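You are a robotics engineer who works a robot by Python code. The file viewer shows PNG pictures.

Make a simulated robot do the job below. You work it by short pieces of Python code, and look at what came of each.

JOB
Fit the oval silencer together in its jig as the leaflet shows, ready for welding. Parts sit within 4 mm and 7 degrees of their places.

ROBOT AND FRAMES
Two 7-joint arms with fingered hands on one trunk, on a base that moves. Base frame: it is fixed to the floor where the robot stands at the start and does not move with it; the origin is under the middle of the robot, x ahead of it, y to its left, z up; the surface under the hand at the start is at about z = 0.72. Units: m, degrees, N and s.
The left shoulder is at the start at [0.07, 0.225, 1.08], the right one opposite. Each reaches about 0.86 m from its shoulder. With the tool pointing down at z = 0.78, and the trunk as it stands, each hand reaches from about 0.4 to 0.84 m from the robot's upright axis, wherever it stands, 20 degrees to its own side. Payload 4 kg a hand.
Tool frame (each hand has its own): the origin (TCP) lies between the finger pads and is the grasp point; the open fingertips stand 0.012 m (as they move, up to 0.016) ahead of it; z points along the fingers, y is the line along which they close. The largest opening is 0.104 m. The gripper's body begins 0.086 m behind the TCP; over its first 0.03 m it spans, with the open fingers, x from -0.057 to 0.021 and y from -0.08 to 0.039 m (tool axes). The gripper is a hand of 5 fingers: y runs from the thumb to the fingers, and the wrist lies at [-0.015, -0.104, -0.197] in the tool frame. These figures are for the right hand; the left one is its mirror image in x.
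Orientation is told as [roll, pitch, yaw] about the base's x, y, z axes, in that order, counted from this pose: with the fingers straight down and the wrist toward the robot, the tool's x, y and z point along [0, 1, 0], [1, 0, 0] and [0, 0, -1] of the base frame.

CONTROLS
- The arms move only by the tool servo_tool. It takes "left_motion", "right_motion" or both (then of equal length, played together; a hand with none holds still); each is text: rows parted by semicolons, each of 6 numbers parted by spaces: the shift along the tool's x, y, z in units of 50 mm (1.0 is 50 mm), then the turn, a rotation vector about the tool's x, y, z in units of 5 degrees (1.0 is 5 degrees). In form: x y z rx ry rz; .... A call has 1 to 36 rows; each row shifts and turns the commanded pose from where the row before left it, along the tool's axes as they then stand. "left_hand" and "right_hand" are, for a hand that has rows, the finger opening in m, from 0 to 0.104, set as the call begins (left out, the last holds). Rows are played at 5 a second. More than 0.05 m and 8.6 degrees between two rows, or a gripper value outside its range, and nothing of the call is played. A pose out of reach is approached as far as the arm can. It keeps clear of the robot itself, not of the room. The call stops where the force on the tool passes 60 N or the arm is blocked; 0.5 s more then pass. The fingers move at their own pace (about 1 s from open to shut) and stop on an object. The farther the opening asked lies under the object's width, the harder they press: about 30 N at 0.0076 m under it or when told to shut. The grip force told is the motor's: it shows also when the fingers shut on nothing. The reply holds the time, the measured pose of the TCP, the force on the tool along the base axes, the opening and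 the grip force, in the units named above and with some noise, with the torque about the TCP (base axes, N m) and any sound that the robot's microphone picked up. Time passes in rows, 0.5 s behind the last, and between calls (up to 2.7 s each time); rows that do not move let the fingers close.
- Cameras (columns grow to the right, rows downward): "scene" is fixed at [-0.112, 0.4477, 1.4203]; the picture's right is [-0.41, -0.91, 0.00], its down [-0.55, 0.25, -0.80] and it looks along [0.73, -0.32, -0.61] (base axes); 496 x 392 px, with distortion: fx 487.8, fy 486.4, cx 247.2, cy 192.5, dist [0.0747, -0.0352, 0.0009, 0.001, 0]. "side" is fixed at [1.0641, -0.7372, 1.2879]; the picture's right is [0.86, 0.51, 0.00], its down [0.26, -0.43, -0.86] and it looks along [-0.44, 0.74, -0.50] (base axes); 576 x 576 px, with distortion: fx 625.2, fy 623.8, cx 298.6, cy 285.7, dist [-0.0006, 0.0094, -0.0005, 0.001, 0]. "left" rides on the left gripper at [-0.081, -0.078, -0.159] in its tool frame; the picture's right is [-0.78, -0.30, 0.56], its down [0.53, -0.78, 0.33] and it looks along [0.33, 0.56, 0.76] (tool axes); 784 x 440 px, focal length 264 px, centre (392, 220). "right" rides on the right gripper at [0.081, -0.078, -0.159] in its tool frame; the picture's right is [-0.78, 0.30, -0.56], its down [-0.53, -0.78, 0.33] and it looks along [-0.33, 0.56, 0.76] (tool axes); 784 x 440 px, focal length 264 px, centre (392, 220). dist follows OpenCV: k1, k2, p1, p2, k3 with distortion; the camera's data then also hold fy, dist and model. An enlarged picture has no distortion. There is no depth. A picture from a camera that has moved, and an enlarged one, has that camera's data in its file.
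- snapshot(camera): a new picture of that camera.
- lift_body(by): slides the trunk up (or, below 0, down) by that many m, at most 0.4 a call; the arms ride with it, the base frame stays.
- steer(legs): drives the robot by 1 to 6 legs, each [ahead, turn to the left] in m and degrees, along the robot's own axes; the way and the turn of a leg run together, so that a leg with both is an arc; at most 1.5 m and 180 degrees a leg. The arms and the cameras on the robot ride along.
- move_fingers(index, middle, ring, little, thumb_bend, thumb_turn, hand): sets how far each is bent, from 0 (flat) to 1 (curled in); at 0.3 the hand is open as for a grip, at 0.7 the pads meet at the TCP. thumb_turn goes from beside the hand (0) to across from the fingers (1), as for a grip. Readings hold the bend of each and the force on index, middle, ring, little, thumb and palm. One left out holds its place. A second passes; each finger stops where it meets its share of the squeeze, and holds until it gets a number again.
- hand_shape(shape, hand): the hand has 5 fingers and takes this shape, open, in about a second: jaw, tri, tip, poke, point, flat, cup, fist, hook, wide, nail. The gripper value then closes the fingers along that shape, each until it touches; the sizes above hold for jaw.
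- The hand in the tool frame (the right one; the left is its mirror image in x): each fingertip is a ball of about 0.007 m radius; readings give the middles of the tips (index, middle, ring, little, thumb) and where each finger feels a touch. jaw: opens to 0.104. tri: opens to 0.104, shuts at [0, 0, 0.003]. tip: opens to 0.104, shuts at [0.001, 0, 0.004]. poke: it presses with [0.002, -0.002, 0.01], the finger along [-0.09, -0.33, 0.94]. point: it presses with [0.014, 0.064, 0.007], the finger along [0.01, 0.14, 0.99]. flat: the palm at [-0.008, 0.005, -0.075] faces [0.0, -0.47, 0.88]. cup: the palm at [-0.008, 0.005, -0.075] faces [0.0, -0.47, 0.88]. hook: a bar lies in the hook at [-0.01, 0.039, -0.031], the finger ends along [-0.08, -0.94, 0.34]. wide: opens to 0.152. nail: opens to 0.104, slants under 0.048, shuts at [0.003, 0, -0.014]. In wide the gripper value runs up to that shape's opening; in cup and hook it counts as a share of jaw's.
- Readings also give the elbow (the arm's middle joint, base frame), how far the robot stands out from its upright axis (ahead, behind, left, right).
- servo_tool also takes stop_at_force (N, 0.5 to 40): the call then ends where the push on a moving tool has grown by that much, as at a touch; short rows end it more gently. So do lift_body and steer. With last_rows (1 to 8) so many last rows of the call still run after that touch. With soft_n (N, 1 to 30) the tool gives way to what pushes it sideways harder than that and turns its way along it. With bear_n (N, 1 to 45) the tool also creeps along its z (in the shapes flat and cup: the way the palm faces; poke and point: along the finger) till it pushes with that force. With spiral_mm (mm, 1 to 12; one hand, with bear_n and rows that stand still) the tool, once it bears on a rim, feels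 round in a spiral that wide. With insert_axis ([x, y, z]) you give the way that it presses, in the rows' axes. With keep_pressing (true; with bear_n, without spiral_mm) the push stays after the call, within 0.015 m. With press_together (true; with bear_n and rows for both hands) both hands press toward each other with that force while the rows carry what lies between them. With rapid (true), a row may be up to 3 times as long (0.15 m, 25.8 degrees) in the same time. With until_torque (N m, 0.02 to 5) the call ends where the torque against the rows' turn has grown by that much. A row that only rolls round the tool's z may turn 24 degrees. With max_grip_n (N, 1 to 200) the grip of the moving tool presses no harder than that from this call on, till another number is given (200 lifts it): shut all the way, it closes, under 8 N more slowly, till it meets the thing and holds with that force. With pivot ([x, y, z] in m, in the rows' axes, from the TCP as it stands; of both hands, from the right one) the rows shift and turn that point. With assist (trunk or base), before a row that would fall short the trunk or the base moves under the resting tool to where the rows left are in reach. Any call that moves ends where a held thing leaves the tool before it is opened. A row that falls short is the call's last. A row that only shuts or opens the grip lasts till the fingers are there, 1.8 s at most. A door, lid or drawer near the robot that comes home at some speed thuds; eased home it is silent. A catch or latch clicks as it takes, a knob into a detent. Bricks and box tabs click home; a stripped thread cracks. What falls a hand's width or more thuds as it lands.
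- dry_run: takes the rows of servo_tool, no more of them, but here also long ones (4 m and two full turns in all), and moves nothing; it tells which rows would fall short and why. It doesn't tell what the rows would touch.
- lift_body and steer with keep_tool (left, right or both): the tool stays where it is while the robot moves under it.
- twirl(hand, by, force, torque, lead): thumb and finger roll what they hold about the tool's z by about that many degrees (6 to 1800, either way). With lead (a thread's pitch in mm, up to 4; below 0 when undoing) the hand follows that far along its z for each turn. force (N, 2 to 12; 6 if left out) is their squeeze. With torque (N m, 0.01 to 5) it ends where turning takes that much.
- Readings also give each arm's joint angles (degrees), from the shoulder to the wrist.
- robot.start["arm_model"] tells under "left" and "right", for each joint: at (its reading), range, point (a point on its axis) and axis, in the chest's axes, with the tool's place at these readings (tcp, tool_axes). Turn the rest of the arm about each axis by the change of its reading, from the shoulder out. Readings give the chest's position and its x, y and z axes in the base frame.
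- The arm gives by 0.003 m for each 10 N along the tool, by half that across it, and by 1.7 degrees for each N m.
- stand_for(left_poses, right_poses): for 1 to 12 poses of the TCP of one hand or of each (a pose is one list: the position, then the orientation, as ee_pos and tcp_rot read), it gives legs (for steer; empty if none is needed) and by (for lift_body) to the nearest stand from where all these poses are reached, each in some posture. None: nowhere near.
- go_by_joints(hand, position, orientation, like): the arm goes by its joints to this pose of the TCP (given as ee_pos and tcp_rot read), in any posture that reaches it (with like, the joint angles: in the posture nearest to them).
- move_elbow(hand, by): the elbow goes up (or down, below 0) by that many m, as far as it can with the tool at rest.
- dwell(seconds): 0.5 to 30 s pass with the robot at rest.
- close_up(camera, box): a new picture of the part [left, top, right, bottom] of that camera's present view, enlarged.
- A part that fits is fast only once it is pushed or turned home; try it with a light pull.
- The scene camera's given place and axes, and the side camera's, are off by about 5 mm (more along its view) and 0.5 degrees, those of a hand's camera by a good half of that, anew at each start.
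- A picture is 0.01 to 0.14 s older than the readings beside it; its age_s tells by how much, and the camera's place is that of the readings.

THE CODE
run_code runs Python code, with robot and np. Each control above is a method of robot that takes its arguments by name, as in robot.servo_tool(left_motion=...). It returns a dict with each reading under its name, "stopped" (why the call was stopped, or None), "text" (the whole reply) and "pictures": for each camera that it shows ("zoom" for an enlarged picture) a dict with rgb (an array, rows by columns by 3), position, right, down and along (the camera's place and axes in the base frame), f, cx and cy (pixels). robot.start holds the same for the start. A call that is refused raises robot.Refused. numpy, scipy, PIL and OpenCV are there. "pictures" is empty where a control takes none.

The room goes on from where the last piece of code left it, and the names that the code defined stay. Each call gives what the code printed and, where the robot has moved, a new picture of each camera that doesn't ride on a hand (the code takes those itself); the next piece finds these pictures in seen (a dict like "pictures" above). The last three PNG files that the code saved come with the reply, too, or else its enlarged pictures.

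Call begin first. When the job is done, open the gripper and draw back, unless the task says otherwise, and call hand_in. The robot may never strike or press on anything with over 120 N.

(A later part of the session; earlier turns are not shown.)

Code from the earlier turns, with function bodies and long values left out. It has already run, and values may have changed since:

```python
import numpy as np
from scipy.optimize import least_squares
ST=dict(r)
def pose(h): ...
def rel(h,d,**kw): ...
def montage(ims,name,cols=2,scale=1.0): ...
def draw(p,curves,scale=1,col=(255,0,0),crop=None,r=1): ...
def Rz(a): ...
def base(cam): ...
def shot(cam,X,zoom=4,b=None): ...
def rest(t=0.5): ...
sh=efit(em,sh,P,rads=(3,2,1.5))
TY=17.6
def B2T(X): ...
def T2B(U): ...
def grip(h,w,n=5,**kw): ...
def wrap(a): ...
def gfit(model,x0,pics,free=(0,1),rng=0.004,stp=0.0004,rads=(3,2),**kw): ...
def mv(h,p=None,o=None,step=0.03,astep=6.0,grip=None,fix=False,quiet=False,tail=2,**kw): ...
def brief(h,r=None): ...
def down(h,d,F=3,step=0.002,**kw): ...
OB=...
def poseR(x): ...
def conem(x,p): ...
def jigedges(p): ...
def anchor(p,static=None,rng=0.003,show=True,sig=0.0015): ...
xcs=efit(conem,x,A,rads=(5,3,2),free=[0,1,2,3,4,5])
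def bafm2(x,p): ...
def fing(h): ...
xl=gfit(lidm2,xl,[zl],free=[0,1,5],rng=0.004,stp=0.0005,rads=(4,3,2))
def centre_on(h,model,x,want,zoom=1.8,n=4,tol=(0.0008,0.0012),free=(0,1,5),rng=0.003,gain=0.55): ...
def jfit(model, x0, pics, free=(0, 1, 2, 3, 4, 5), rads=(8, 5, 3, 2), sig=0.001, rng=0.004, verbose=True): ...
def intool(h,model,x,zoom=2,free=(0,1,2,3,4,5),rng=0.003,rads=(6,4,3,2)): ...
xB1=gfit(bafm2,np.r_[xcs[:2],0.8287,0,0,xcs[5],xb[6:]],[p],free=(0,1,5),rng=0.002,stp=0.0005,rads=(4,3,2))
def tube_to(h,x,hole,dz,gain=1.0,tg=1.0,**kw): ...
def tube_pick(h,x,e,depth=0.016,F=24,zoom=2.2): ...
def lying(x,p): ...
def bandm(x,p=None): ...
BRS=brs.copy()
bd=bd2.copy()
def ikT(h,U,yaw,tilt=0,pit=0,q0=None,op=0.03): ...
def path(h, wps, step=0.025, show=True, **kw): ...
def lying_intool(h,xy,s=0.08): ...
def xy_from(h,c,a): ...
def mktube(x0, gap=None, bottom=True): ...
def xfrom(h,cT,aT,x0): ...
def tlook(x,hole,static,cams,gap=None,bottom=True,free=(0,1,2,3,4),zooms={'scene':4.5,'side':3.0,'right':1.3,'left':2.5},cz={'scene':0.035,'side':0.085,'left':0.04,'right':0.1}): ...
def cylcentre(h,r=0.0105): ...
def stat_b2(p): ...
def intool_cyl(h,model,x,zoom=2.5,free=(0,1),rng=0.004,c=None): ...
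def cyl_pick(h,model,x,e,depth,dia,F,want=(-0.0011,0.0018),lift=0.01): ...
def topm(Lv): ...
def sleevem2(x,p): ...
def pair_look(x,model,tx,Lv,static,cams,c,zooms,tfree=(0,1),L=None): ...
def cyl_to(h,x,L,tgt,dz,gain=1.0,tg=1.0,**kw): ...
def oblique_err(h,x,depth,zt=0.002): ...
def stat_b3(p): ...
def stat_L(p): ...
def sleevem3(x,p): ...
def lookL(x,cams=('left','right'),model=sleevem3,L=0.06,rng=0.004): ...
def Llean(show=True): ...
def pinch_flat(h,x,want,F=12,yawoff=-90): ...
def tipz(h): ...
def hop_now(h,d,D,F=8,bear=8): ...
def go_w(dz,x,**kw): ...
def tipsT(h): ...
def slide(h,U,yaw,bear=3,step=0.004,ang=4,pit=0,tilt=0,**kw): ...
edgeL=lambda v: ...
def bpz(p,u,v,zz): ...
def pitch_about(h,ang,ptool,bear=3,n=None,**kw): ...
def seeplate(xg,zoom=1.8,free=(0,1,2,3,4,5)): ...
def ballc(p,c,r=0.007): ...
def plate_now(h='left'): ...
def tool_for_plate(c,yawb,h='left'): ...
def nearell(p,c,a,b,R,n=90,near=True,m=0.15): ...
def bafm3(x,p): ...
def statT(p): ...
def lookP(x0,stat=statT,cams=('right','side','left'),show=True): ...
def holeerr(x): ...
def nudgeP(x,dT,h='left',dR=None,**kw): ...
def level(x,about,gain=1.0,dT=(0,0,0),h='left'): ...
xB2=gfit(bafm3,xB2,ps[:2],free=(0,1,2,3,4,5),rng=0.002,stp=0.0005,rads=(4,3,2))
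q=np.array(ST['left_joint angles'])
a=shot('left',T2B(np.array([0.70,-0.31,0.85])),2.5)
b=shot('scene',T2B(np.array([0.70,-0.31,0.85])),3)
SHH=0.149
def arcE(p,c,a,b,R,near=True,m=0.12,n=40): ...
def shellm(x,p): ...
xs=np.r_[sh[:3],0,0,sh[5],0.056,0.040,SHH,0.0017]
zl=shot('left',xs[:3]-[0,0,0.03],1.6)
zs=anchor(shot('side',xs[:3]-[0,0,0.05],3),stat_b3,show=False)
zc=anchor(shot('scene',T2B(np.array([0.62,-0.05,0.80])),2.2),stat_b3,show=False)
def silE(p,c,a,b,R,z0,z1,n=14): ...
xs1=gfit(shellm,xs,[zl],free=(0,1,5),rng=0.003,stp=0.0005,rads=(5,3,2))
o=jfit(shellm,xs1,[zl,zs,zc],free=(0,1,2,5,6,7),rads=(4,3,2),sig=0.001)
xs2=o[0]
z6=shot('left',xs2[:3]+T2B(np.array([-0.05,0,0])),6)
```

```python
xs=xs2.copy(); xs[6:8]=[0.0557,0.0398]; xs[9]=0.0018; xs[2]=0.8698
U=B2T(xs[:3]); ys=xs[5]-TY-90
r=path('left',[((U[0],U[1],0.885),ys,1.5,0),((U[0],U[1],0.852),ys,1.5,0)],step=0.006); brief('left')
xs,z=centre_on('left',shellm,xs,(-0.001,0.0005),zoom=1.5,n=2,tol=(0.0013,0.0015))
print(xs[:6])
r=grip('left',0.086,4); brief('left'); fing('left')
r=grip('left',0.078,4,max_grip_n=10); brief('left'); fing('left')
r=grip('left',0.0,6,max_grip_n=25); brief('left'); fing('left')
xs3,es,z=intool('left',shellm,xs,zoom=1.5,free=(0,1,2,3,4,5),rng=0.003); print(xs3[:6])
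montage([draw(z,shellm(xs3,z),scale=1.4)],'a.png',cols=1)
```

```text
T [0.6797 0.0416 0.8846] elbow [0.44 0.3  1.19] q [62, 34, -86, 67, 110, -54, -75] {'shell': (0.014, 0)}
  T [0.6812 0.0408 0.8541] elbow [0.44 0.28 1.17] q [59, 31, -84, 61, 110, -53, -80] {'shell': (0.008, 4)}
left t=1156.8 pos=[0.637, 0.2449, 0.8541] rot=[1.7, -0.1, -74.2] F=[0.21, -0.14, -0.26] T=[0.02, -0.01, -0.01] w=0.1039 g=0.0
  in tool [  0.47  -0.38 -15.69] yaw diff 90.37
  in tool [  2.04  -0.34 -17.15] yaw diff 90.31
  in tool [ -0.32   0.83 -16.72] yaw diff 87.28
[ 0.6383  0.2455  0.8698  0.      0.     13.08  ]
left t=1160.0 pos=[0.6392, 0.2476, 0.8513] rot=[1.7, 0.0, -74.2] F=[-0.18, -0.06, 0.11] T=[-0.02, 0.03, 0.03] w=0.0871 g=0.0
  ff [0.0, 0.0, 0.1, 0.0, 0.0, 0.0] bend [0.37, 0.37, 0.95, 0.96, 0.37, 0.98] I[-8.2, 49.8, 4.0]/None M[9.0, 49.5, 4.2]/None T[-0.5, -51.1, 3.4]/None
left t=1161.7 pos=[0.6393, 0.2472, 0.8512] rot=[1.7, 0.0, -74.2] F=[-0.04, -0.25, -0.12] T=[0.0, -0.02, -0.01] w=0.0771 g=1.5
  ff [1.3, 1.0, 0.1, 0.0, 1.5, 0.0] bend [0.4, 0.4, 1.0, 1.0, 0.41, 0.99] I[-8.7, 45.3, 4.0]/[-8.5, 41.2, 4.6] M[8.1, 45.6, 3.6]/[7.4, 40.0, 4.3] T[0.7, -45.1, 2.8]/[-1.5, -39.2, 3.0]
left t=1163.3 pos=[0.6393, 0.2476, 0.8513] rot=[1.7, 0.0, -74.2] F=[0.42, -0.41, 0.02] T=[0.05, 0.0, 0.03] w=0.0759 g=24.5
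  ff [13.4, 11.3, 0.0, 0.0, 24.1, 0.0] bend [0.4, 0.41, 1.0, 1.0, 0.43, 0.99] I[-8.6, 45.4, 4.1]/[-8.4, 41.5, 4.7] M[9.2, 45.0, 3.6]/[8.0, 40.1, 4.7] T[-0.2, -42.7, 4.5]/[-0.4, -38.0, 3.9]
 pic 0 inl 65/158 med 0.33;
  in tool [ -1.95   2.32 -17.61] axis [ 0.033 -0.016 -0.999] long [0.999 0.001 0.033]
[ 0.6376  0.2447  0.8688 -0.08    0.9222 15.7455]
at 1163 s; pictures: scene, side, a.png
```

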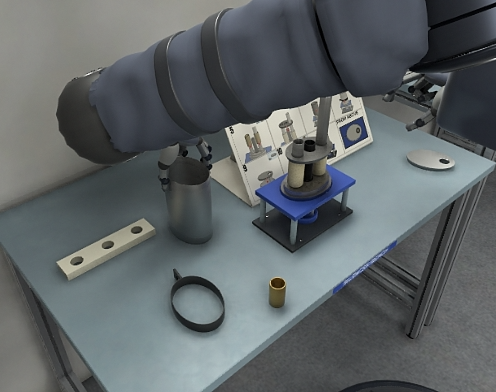

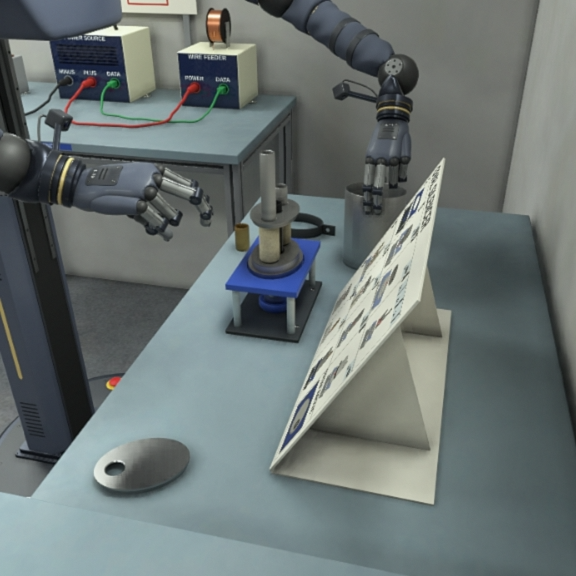

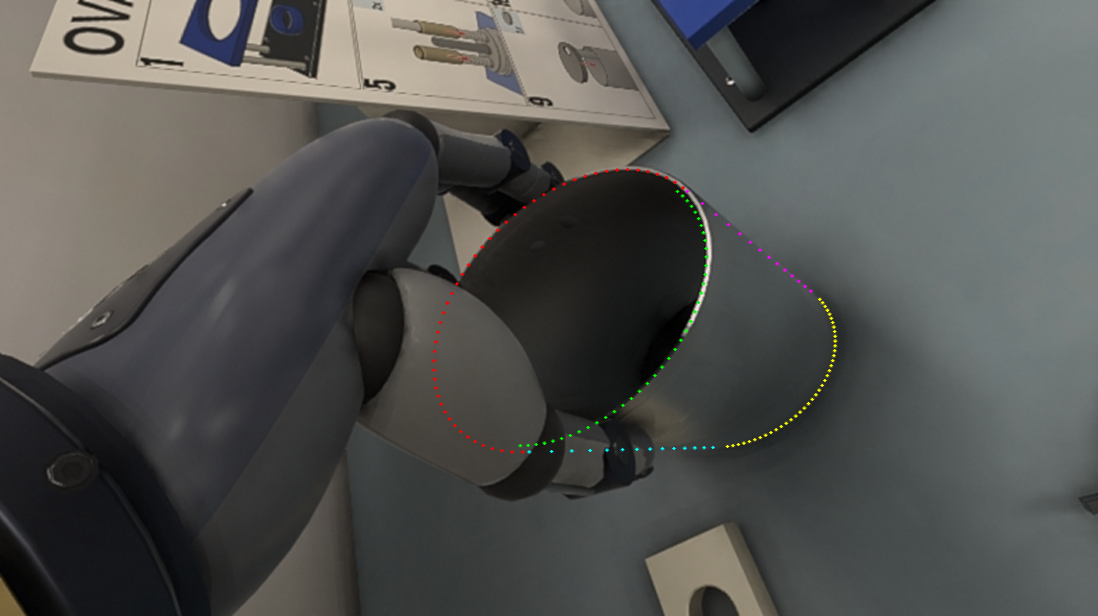

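```python
def held_update(x,t0,R0_,h='left'):
    t1,R1=pose(h); x=x.copy(); D=R1@R0_.T; x[:3]=t1+D@(x[:3]-t0); Rw_=D@poseR(x)
    f=lambda v:(poseR(np.r_[x[:3],v,x[6:]])-Rw_).ravel()
    y0=np.degrees(np.arctan2(Rw_[1,0],Rw_[0,0]))
    x[3:6]=least_squares(f,[0,0,y0]).x; return x
t0,R0_=pose('left')
r=rel('left',[0,0,0.018],step=0.004,quiet=True); brief('left'); fing('left')
x0=held_update(xs3,t0,R0_)
xs4,es,z=intool('left',shellm,x0,zoom=1.5,free=(0,1,2,3,4,5),rng=0.003); print(xs4[:6])
za=shot('side',xs4[:3]-[0,0,0.02],6)
r=rest(4); brief('left'); fing('left')
xs4,es,z=intool('left',shellm,xs4,zoom=1.5,free=(0,1,2,3,4,5),rng=0.003); print(xs4[:6])
zb=shot('side',xs4[:3]-[0,0,0.02],6)
montage([za,zb],'a.png',cols=2)
```

```text
left t=1165.6 pos=[0.6383, 0.2472, 0.8697] rot=[1.7, 0.0, -74.3] F=[0.02, -0.04, -6.44] T=[0.02, -0.03, 0.0] w=0.0758 g=24.5
  ff [13.3, 10.7, 0.0, 0.0, 23.9, 0.0] bend [0.4, 0.41, 1.0, 1.0, 0.43, 0.99] I[-8.6, 45.4, 4.1]/[-9.1, 41.3, 4.3] M[8.9, 43.9, 4.2]/[7.7, 39.8, 4.1] T[-1.4, -43.1, 3.9]/[-0.8, -38.0, 3.8]
 pic 0 inl 63/158 med 0.31;
  in tool [ -3.99   2.69 -17.14] axis [ 0.023 -0.01  -1.   ] long [ 1.    -0.012  0.023]
[ 0.6347  0.2434  0.8867 -0.5469  0.4685 16.3751]
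left t=1169.6 pos=[0.6389, 0.2474, 0.8707] rot=[1.7, 0.0, -74.2] F=[0.04, 0.05, -6.78] T=[0.02, 0.01, -0.02] w=0.0750 g=25.4
  ff [13.4, 10.8, 0.1, 0.0, 23.8, 0.0] bend [0.41, 0.41, 1.0, 1.0, 0.43, 0.99] I[-8.6, 45.4, 4.1]/[-8.3, 41.5, 4.1] M[8.9, 43.9, 4.2]/[7.7, 39.9, 4.4] T[-0.2, -43.1, 3.7]/[-1.4, -38.5, 3.8]
 pic 0 inl 65/158 med 0.18;
  in tool [ -1.82   3.56 -15.9 ] axis [ 0.022 -0.007 -1.   ] long [ 0.999 -0.026  0.023]
[ 0.6377  0.2433  0.8865 -0.5007  0.2582 17.2689]
at 1170 s; pictures: scene, side, a.png
```

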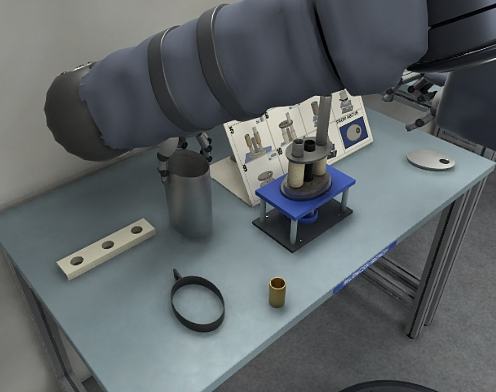

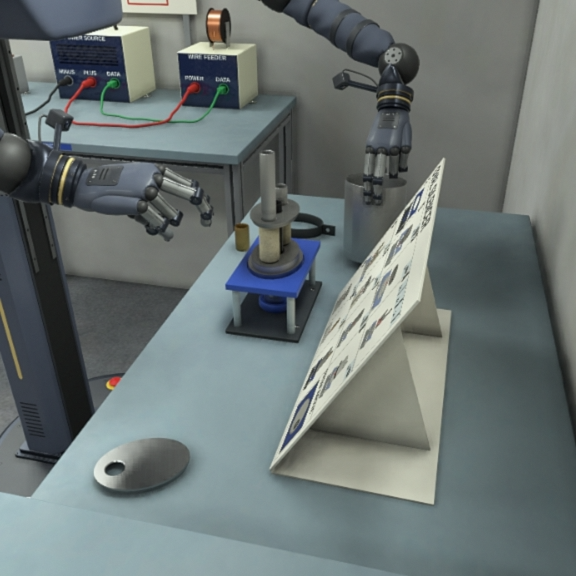

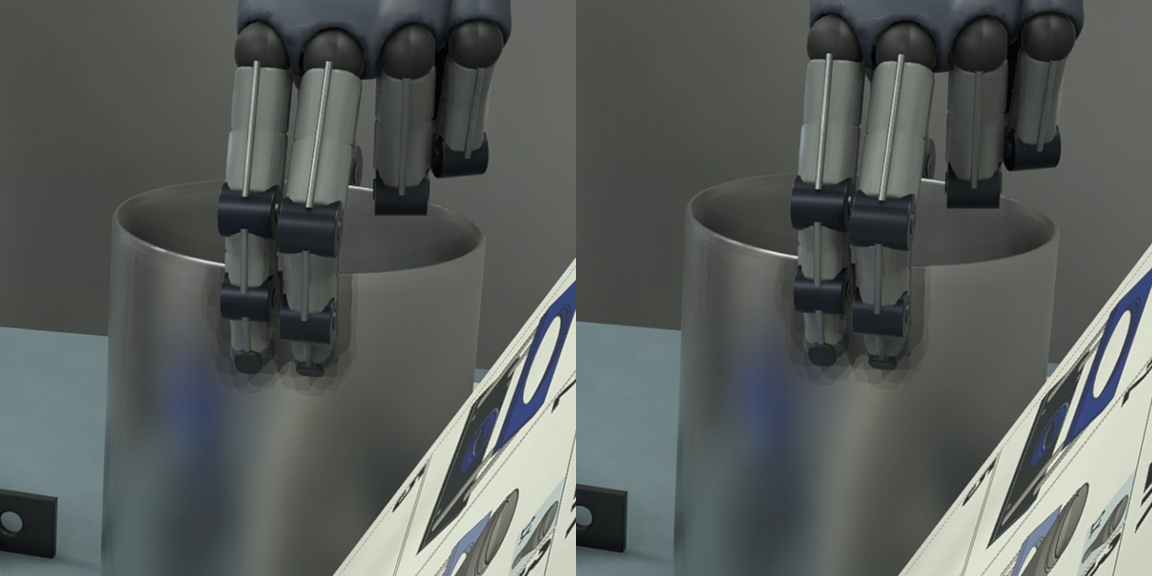

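```python
r=grip('left',0.0,4,max_grip_n=200); brief('left'); fing('left')
t0,R0_=pose('left')
r=path('left',[((0.675,0.035,0.895),ys,1.5,0),((0.62,0.02,0.90),-1.5,1.5,0)],step=0.012); brief('left'); fing('left')
x0=held_update(xs4,t0,R0_)
xs5,es,z=intool('left',shellm,x0,zoom=1.5,free=(0,1,2,3,4,5),rng=0.003); print(xs5[:6])
t0,R0_=pose('left')
r=path('left',[((0.59,0.0,1.165),-1.5,1.5,0),((0.547,-0.158,1.165),-1.5,1.5,0)],step=0.015); brief('left'); fing('left')
x0=held_update(xs5,t0,R0_)
xs6,es,z=intool('left',shellm,x0,zoom=1.5,free=(0,1,2,3,4,5),rng=0.003); print(xs6[:6])
zr=shot('right',x0[:3]-[0,0,0.17],1.2); zs=shot('side',x0[:3]-[0,0,0.13],2.5)
montage([draw(p_,shellm(xs6,p_)) for p_ in (z,zr,zs)],'a.png',cols=2)
```

```text
left t=1170.5 pos=[0.6389, 0.2474, 0.8707] rot=[1.7, 0.0, -74.2] F=[-0.13, -0.03, -7.03] T=[0.01, -0.02, 0.04] w=0.0744 g=30.1
  ff [15.5, 13.6, 0.1, 0.0, 28.8, 0.0] bend [0.41, 0.41, 1.0, 1.0, 0.44, 0.99] I[-8.2, 45.4, 4.7]/[-7.1, 40.4, 4.0] M[9.7, 45.2, 4.1]/[8.8, 39.7, 3.8] T[1.9, -43.3, 3.5]/[0.3, -37.6, 2.7]
  T [0.6741 0.0351 0.8956] elbow [0.44 0.3  1.2 ] q [62, 35, -85, 70, 109, -53, -73] {'shell': (0.013, 4)}
  T [0.6204 0.0201 0.8999] elbow [0.39 0.31 1.14] q [47, 38, -80, 109, 16, -73, 74] {'shell': (0.018, 0)}
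left t=1175.3 pos=[0.5853, 0.2068, 0.8999] rot=[1.5, -0.2, 15.6] F=[0.06, 0.49, -6.3] T=[-0.01, 0.02, 0.01] w=0.0733 g=30.1
  ff [15.3, 13.8, 0.1, 0.1, 28.8, 0.0] bend [0.41, 0.41, 1.0, 1.0, 0.44, 0.99] I[-8.2, 45.4, 4.7]/[-8.3, 41.0, 4.0] M[9.0, 42.9, 3.5]/[9.1, 40.0, 3.6] T[1.9, -43.3, 3.5]/[0.7, -38.4, 2.3]
 pic 0 inl 79/158 med 0.27;
  in tool [ -3.35   2.39 -15.59] axis [ 0.017 -0.007 -1.   ] long [ 1.    -0.004  0.017]
[  0.5886   0.2038   0.9154  -0.4418  -0.6744 105.8238]
  T [ 0.5926 -0.0009  1.1672] elbow [0.46 0.31 1.27] q [76, 35, -68, 127, 51, -105, 77] {}
  T [ 0.5449 -0.1592  1.1643] elbow [0.52 0.15 1.36] q [96, 8, -89, 117, 60, -101, 103] {}
left t=1182.3 pos=[0.5675, 0.013, 1.1643] rot=[1.3, -0.3, 16.2] F=[0.39, 0.02, -6.89] T=[0.0, 0.0, 0.03] w=0.0740 g=30.2
  ff [15.2, 13.6, 0.0, 0.0, 28.4, 0.1] bend [0.41, 0.41, 1.0, 1.0, 0.44, 0.99] I[-9.0, 44.8, 4.2]/[-8.6, 40.1, 3.8] M[8.3, 43.7, 4.3]/[8.1, 40.0, 4.4] T[0.2, -42.8, 2.9]/[-0.6, -38.3, 4.3]
 pic 0 inl 96/158 med 0.25;
  in tool [ -3.48   3.1  -13.65] axis [ 0.019 -0.005 -1.   ] long [ 1.    -0.023  0.019]
[  0.5715   0.0102   1.1779  -0.4743  -0.3795 107.5105]
at 1182 s; pictures: scene, side, a.png
```

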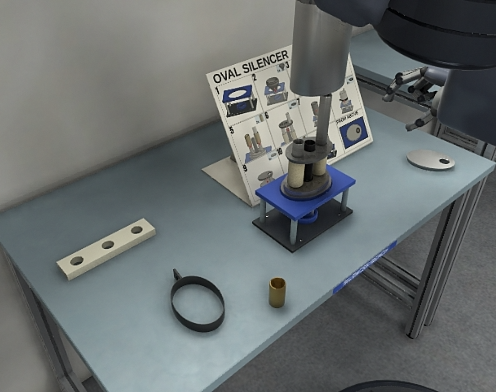

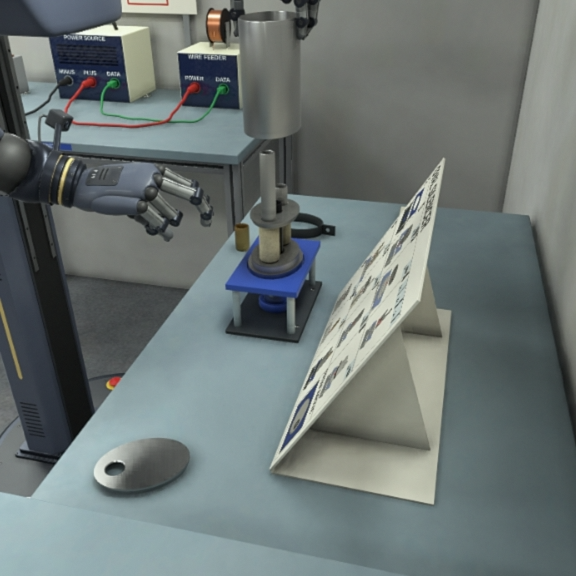

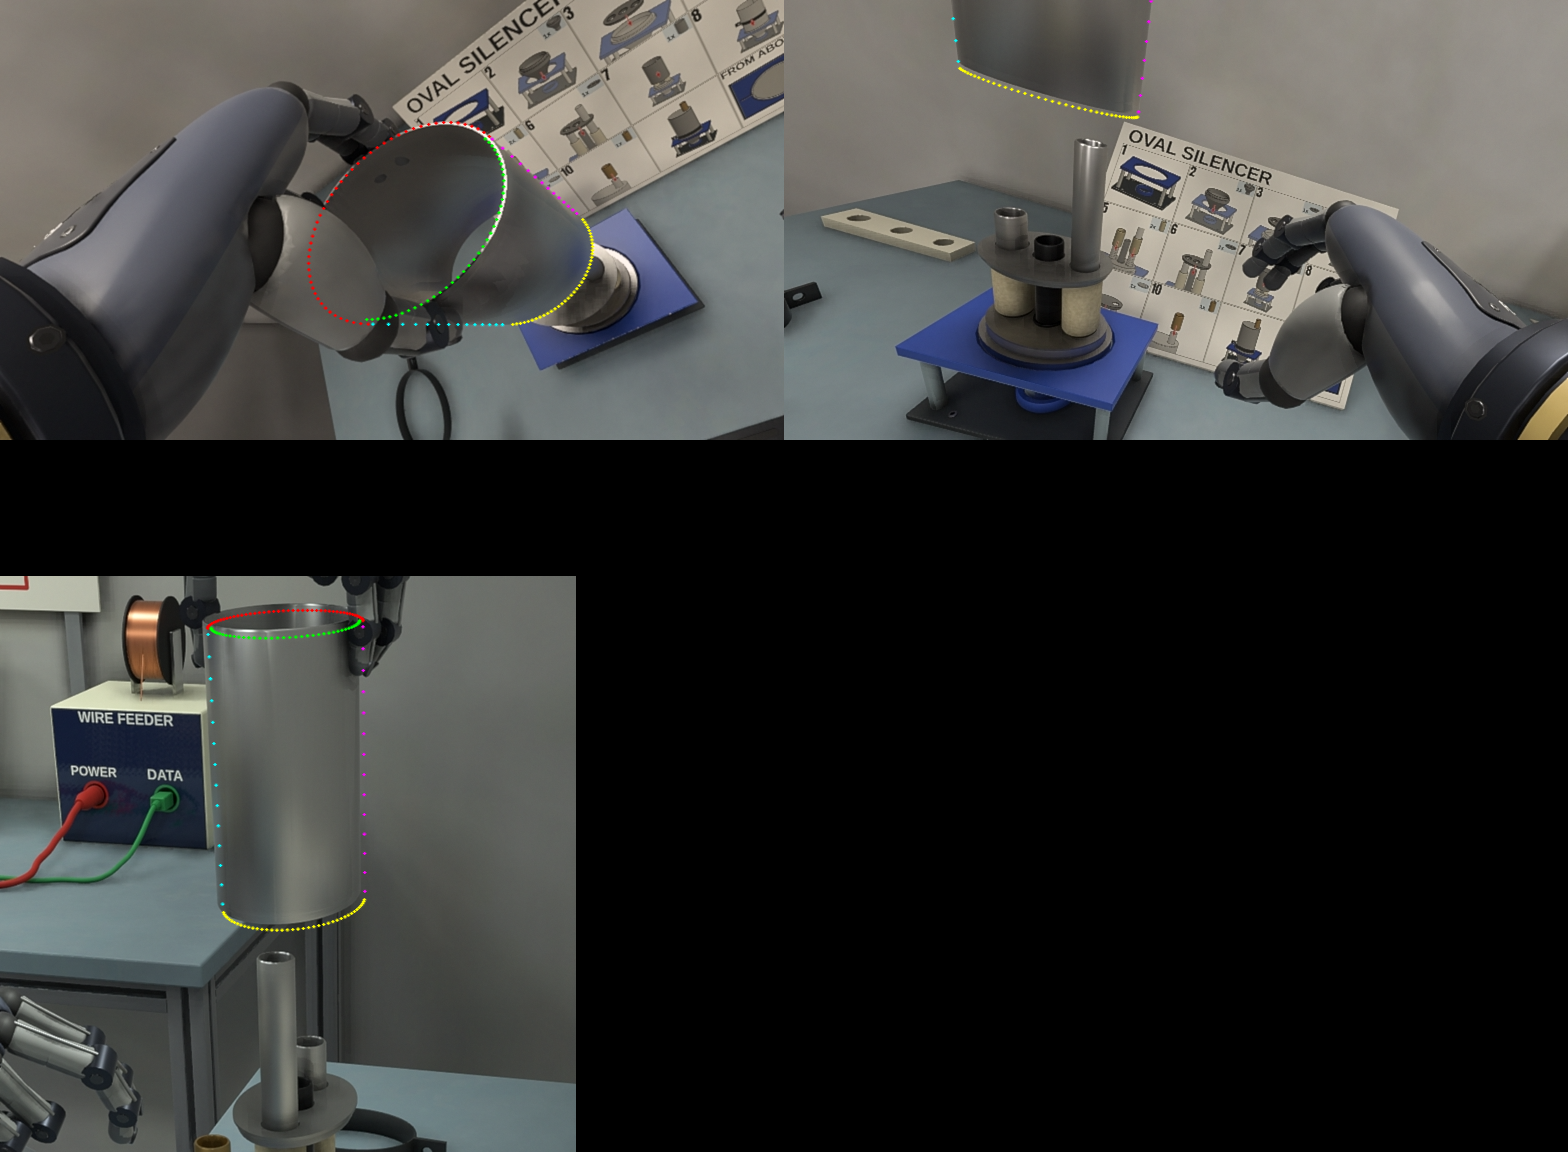

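```python
t0,R0_=pose('left')
r=mv('left',t0+[-0.001,0.003,-0.015],R0_,step=0.004,quiet=True)
r=down('left',0.100,F=3,step=0.005); fing('left')
x0=held_update(xs6,t0,R0_)
def stat_low(p): return jigedges(p)+[conem(xcs,p)[2],bafm2(xB1,p)[0]]
def lookS(x0,zc,stat=stat_low,model=shellm,free=(0,1,2,3,4,5),rng=0.004):
    c=np.r_[xB1[:2],zc]
    ps=[anchor(shot(cam,c,zm),stat,show=False) for cam,zm in (('right',1.25),('side',2.6),('scene',2.8))]
    x=gfit(model,x0,ps,free=free,rng=rng,stp=0.0005,rads=(5,3,2)); return x,ps
def sherr(x,ref):
    R=poseR(x); b=x[:3]-R[:,2]*x[8]
    print('  bottom-ref',(B2T(b-ref[:3])*1000).round(2),'lean',np.degrees(B2T(R[:,2])[:2]).round(2),'yaw %.2f'%(wrap(2*(x[5]-ref[5]))/2)); return b
xs7,ps=lookS(x0,0.91); sherr(x0,xB2); sherr(xs7,xB2)
montage([draw(p_,shellm(xs7,p_)+[bafm2(xB2,p_)[0]]) for p_ in ps],'a.png',cols=2)
```

```text
left t=1188.0 pos=[0.5656, 0.0173, 1.0483] rot=[1.4, -0.3, 16.2] F=[0.2, 0.1, -6.7] T=[0.01, 0.07, 0.01] w=0.0743 g=30.2
  ff [15.0, 13.5, 0.0, 0.0, 28.4, 0.0] bend [0.41, 0.41, 1.0, 1.0, 0.44, 0.99] I[-9.1, 45.1, 4.1]/[-9.2, 40.7, 3.9] M[8.8, 44.1, 4.4]/[8.0, 40.5, 3.0] T[0.4, -42.9, 3.6]/[-0.2, -37.5, 3.5]
 pic 0 inl 83/158 med 0.18; pic 1 inl 101/158 med 0.47; pic 2 inl 70/158 med 0.42;
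  bottom-ref [ 2.05  1.04 12.96] lean [-0.57 -0.32] yaw 1.50
  bottom-ref [ 0.94 -0.29 16.26] lean [-0.47 -0.38] yaw -0.23
at 1188 s; pictures: scene, side, a.png
```

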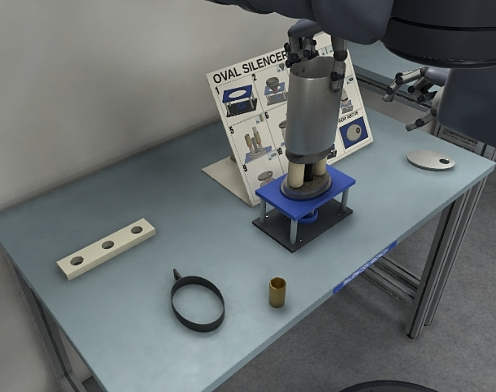

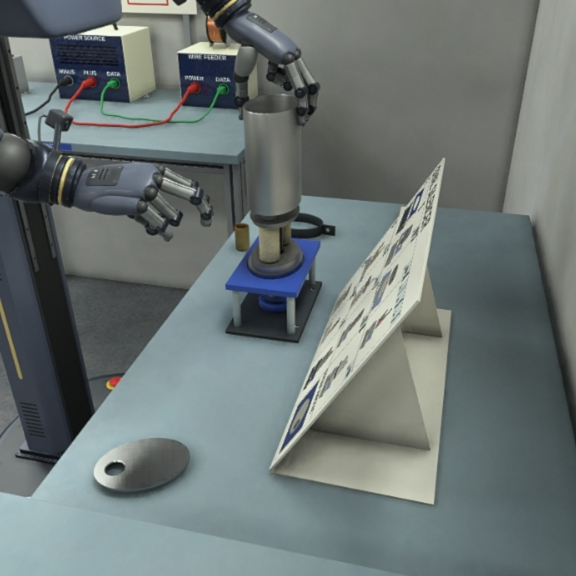

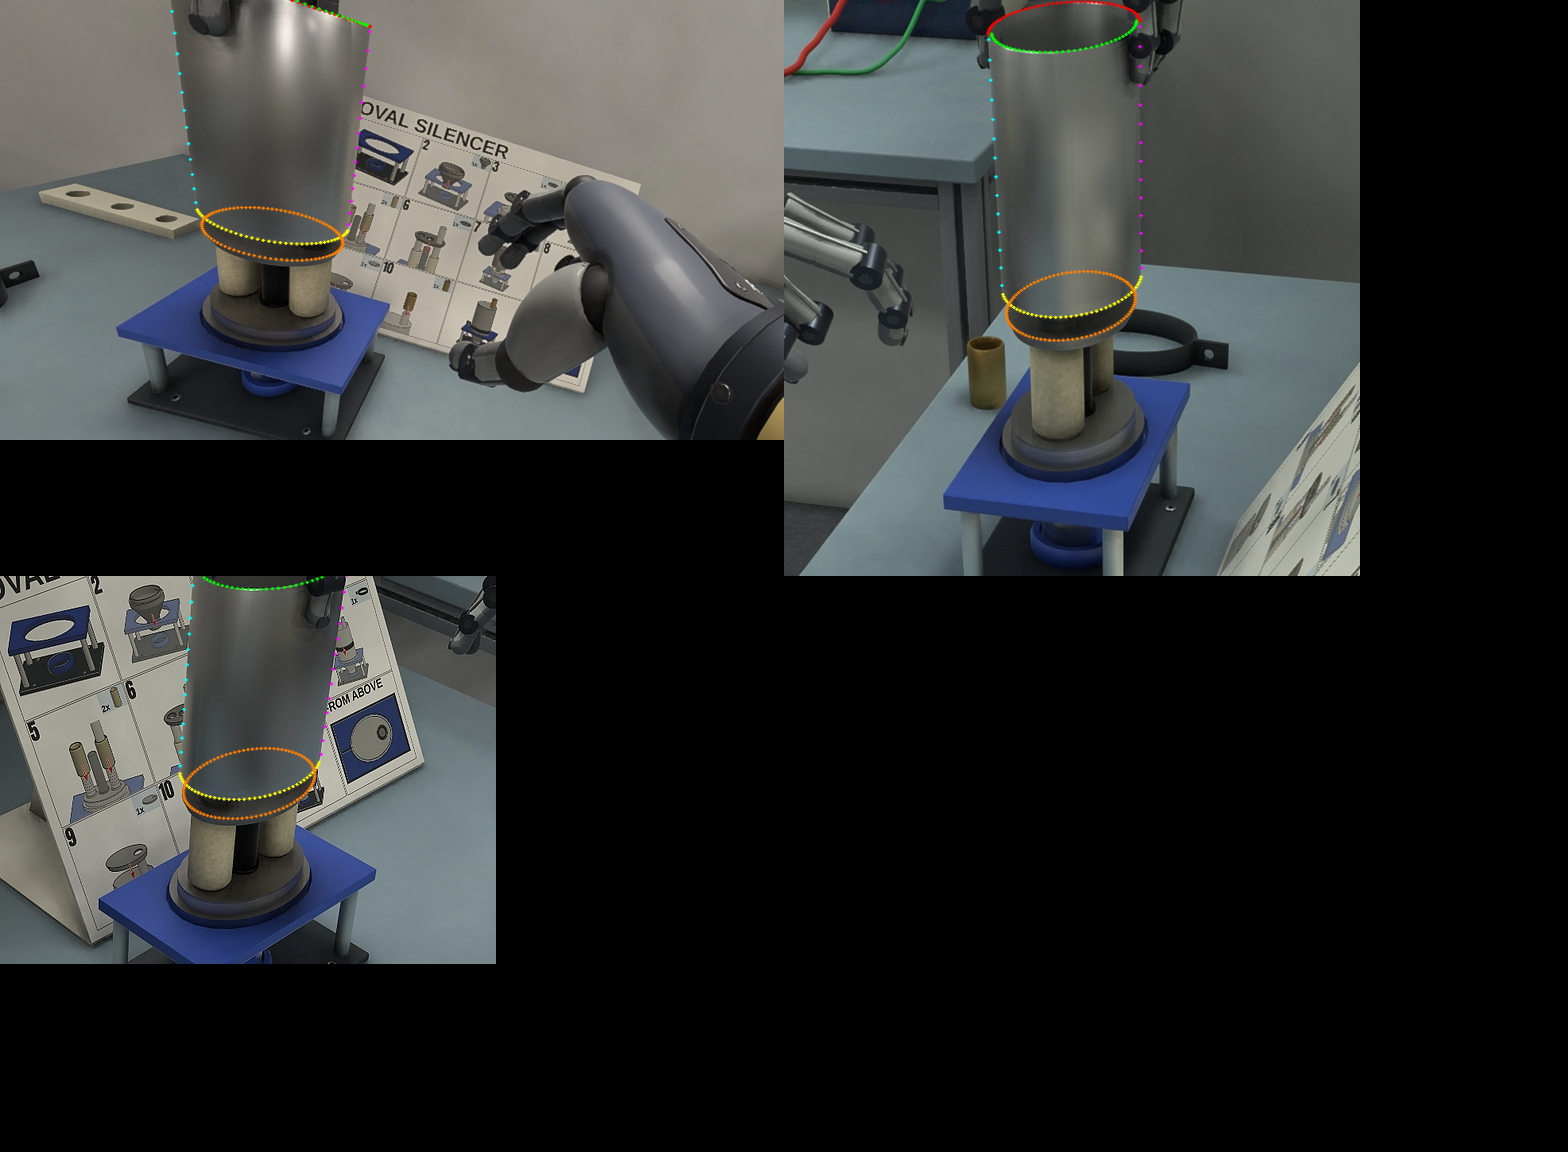

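```python
b=sherr(xs7,xB2)
t0,R0_=pose('left')
x0,r=level(xs7,b,0.8,dT=(-0.0007,0.0002,-0.012)); brief('left')
xs7,ps=lookS(x0,0.90,rng=0.002); sherr(x0,xB2); sherr(xs7,xB2)
c=xB2[:3]
montage([shot('right',c,4),shot('side',c,8)['rgb'][68:508],shot('scene',c,7),shot('left',c,4)],'a.png',cols=2)
```

```text
bottom-ref [ 0.94 -0.29 16.26] lean [-0.47 -0.38] yaw -0.23
left t=1189.9 pos=[0.5656, 0.0173, 1.0359] rot=[0.9, 0.0, 15.9] F=[0.08, -0.56, -6.85] T=[-0.03, 0.0, 0.0] w=0.0743 g=29.6
 pic 0 inl 88/158 med 0.30; pic 1 inl 108/158 med 0.37; pic 2 inl 80/158 med 0.29;
  bottom-ref [ 0.2  -1.44  3.89] lean [-0.15  0.12] yaw -0.54
  bottom-ref [ 1.1  -0.52  4.21] lean [0.1  0.01] yaw 0.41
at 1190 s; pictures: scene, side, a.png
```

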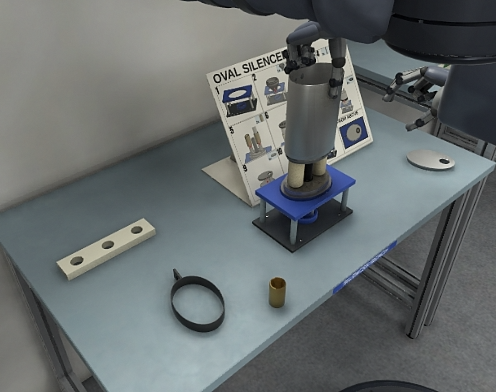

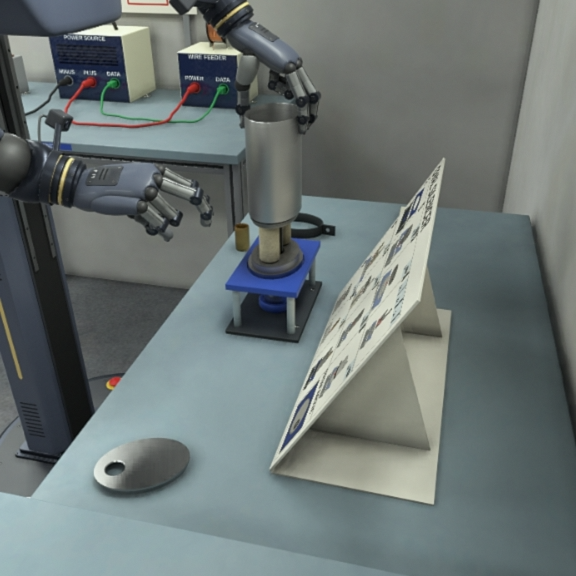

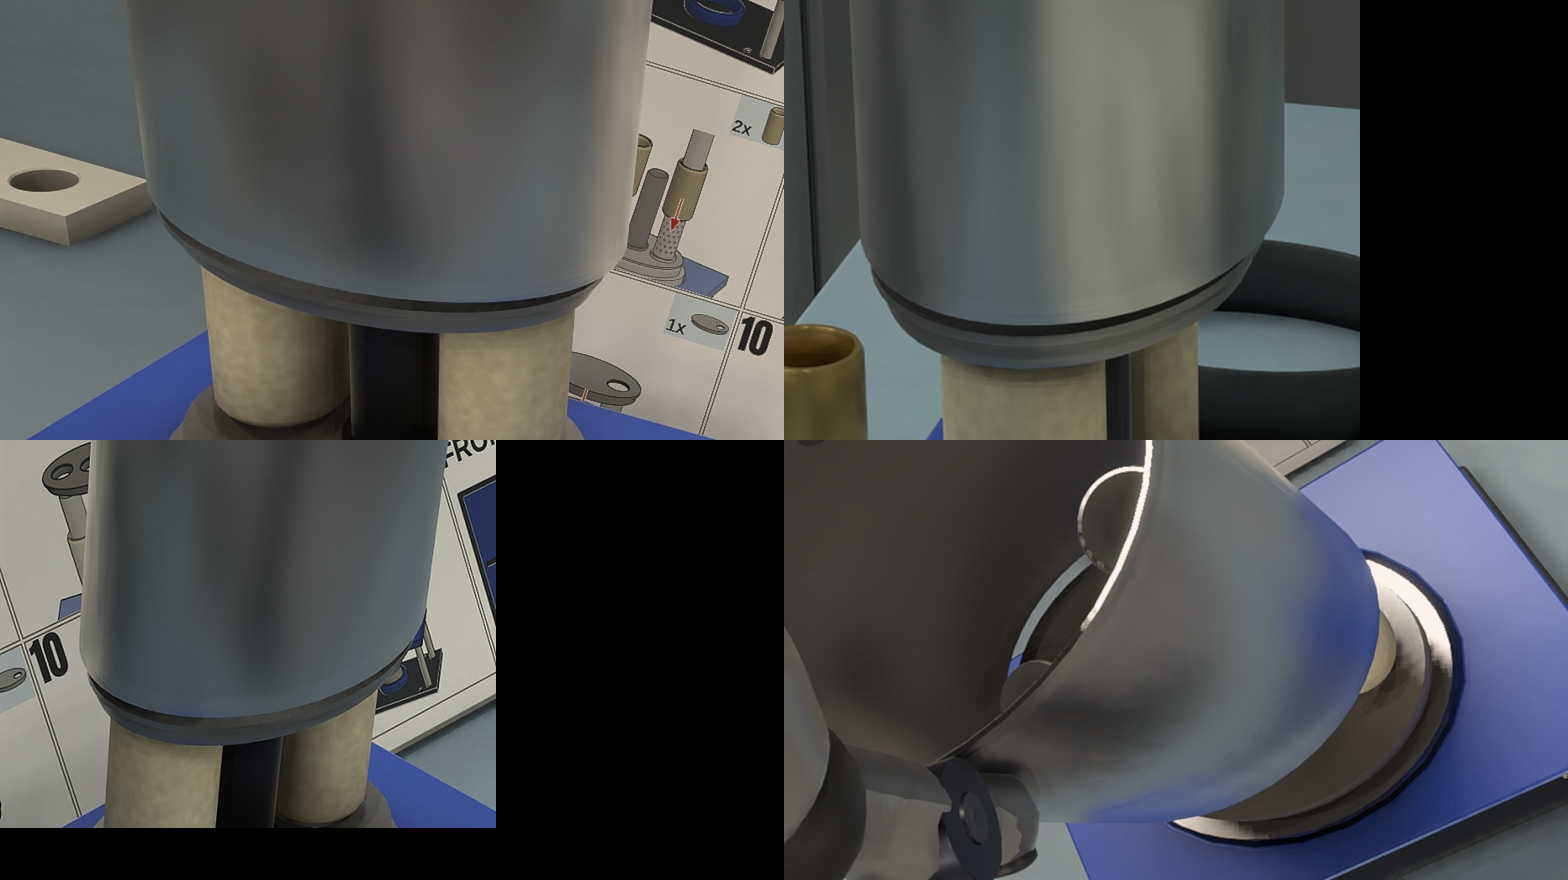

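```python
def centreS(x,ref,zc,tol=0.00055,n=5,gain=0.7,model=shellm):
    for i in range(n):
        R=poseR(x); e=B2T(x[:3]-R[:,2]*x[8]-ref[:3])
        if np.hypot(e[0],e[1])<tol: break
        x0,r=nudgeP(x,[-gain*e[0],-gain*e[1],0],step=0.001)
        x,ps=lookS(x0,zc,rng=0.002,model=model); sherr(x,ref)
    return x
xs7=centreS(xs7,xB2,0.90)
R=poseR(xs7); e=B2T(xs7[:3]-R[:,2]*xs7[8]-xB2[:3])
if np.hypot(e[0],e[1])<0.0008:
    t0,R0_=pose('left')
    r=down('left',0.016,F=3,step=0.0015); fing('left')
    x0=held_update(xs7,t0,R0_); xs8,ps=lookS(x0,0.89,rng=0.002); sherr(xs8,xB2)
montage([shot('right',c,4),shot('side',c,8)['rgb'][68:508],shot('scene',c,7),shot('left',c,4)],'a.png',cols=2)
```

```text
pic 0 inl 86/158 med 0.31; pic 1 inl 103/158 med 0.41; pic 2 inl 72/158 med 0.34;
  bottom-ref [ 0.06 -1.22  3.97] lean [0.14 0.22] yaw 1.43
 pic 0 inl 80/158 med 0.33; pic 1 inl 111/158 med 0.32; pic 2 inl 70/158 med 0.27;
  bottom-ref [-0.21 -0.03  4.17] lean [0.08 0.19] yaw 1.23
left t=1193.8 pos=[0.5653, 0.0184, 1.0198] rot=[0.9, 0.0, 15.9] F=[0.1, -0.6, -7.0] T=[-0.03, 0.02, 0.01] w=0.0743 g=30.0
  ff [15.6, 13.5, 0.1, 0.0, 28.7, 0.0] bend [0.41, 0.41, 1.0, 1.0, 0.44, 0.99] I[-8.2, 45.2, 3.6]/[-8.7, 41.2, 4.3] M[8.8, 44.1, 4.4]/[8.9, 40.2, 3.2] T[0.4, -42.3, 3.5]/[0.7, -38.2, 4.4]
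 pic 0 inl 100/158 med 0.40; pic 1 inl 117/158 med 0.38; pic 2 inl 86/158 med 0.45;
  bottom-ref [ -0.38   1.05 -11.79] lean [-0.07  0.19] yaw 0.16
at 1194 s; pictures: scene, side, a.png
```

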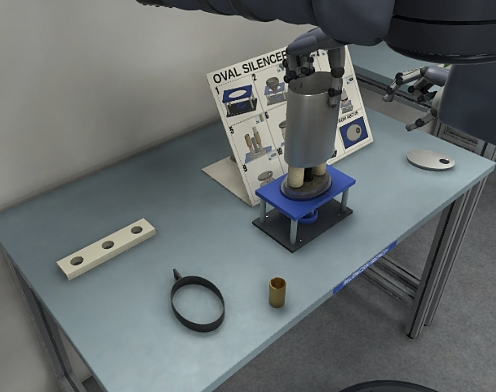

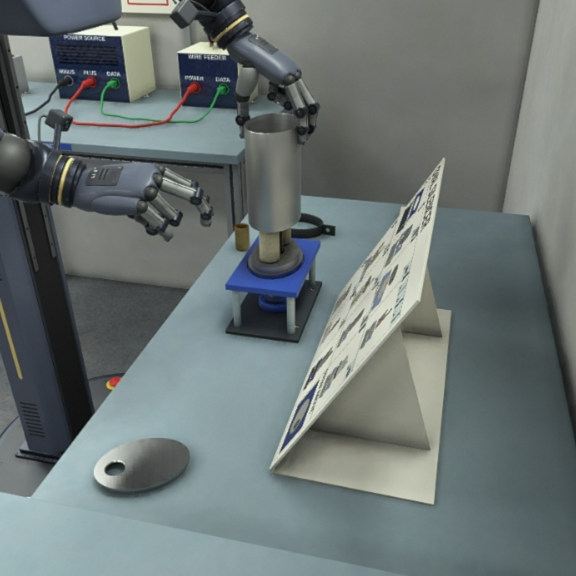

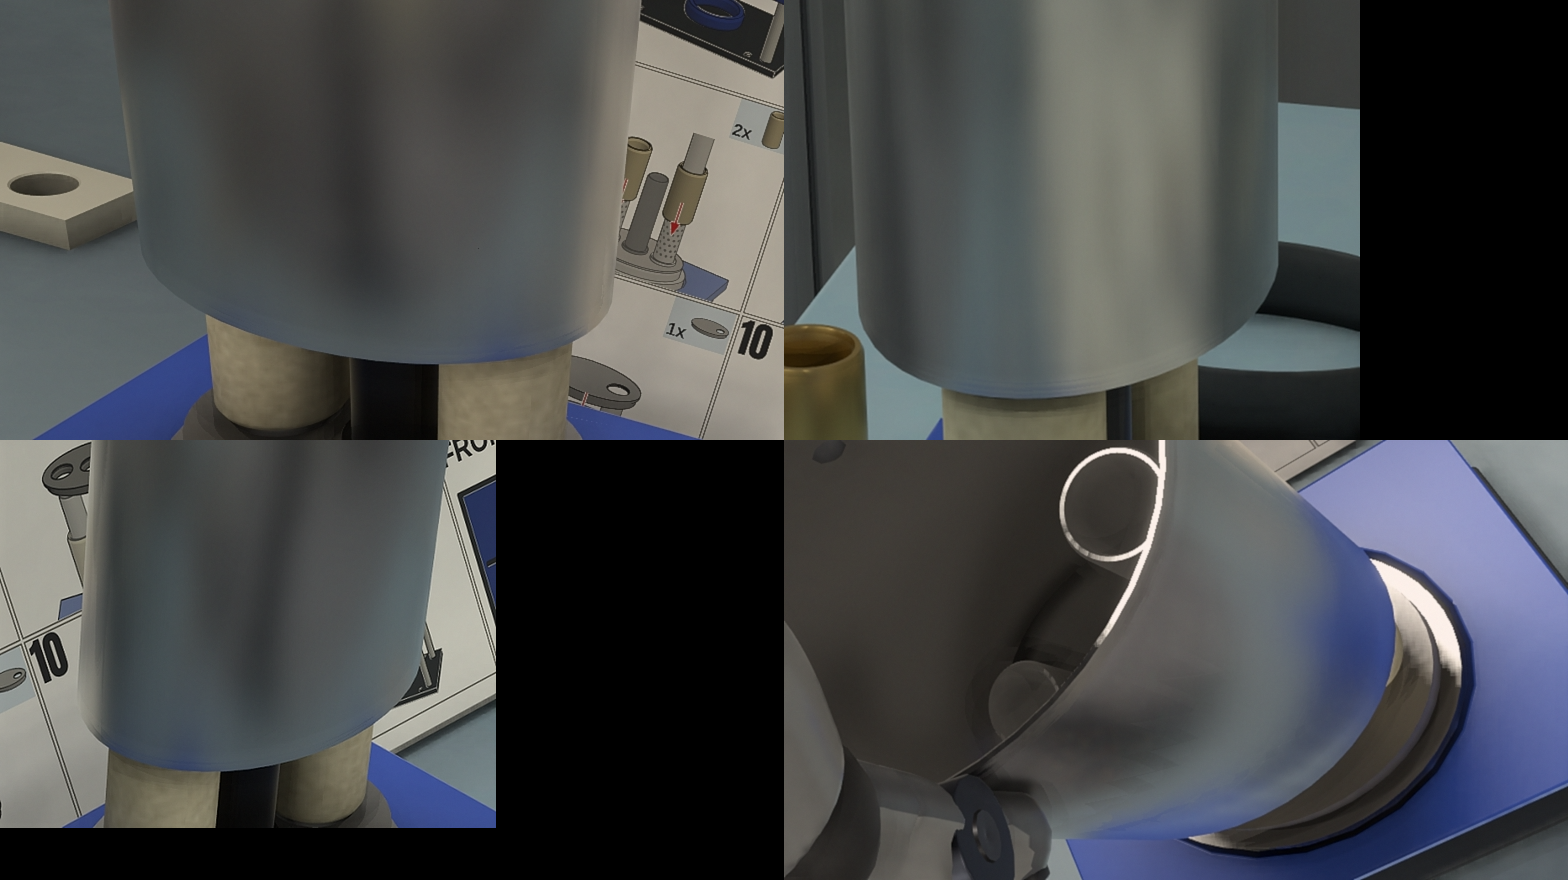

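```python
t0,R0_=pose('left')
r=down('left',0.055,F=3,step=0.003); fing('left')
x0=held_update(xs8,t0,R0_)
def stat_j(p): return jigedges(p)+[arcE(p,np.r_[xcs[:2],0.8165],0.059,0.043,Rz(xcs[5]),True,0.1)]
def lookS(x0,zc,stat=stat_j,model=shellm,free=(0,1,2,3,4,5),rng=0.004):
    c=np.r_[xB1[:2],zc]
    ps=[anchor(shot(cam,c,zm),stat,show=False) for cam,zm in (('right',1.25),('side',2.8),('scene',3.0))]
    x=gfit(model,x0,ps,free=free,rng=rng,stp=0.0005,rads=(5,3,2)); return x,ps
xs9,ps=lookS(x0,0.87,rng=0.002); sherr(xs9,xB1)
c=xB1[:3]
montage([shot('right',c,4),shot('side',c,8)['rgb'][68:508],shot('scene',c,7),draw(ps[0],shellm(xs9,ps[0])+stat_j(ps[0]))],'a.png',cols=2)
```

```text
left t=1198.1 pos=[0.5648, 0.0207, 0.9637] rot=[0.9, 0.0, 15.9] F=[-0.4, 0.0, -6.4] T=[-0.01, 0.01, 0.02] w=0.0726 g=29.9
  ff [15.0, 13.0, 0.0, 0.0, 27.8, 0.0] bend [0.41, 0.41, 1.0, 1.0, 0.45, 0.99] I[-9.1, 45.1, 4.3]/[-8.0, 41.1, 4.6] M[8.8, 44.1, 4.4]/[9.0, 40.1, 4.0] T[-0.1, -43.6, 2.8]/[-1.3, -39.0, 3.1]
 pic 0 inl 105/158 med 0.53; pic 1 inl 67/158 med 0.76; pic 2 inl 97/158 med 0.43;
  bottom-ref [-0.96  0.2   3.89] lean [0.24 0.86] yaw -0.07
at 1198 s; pictures: scene, side, a.png
```

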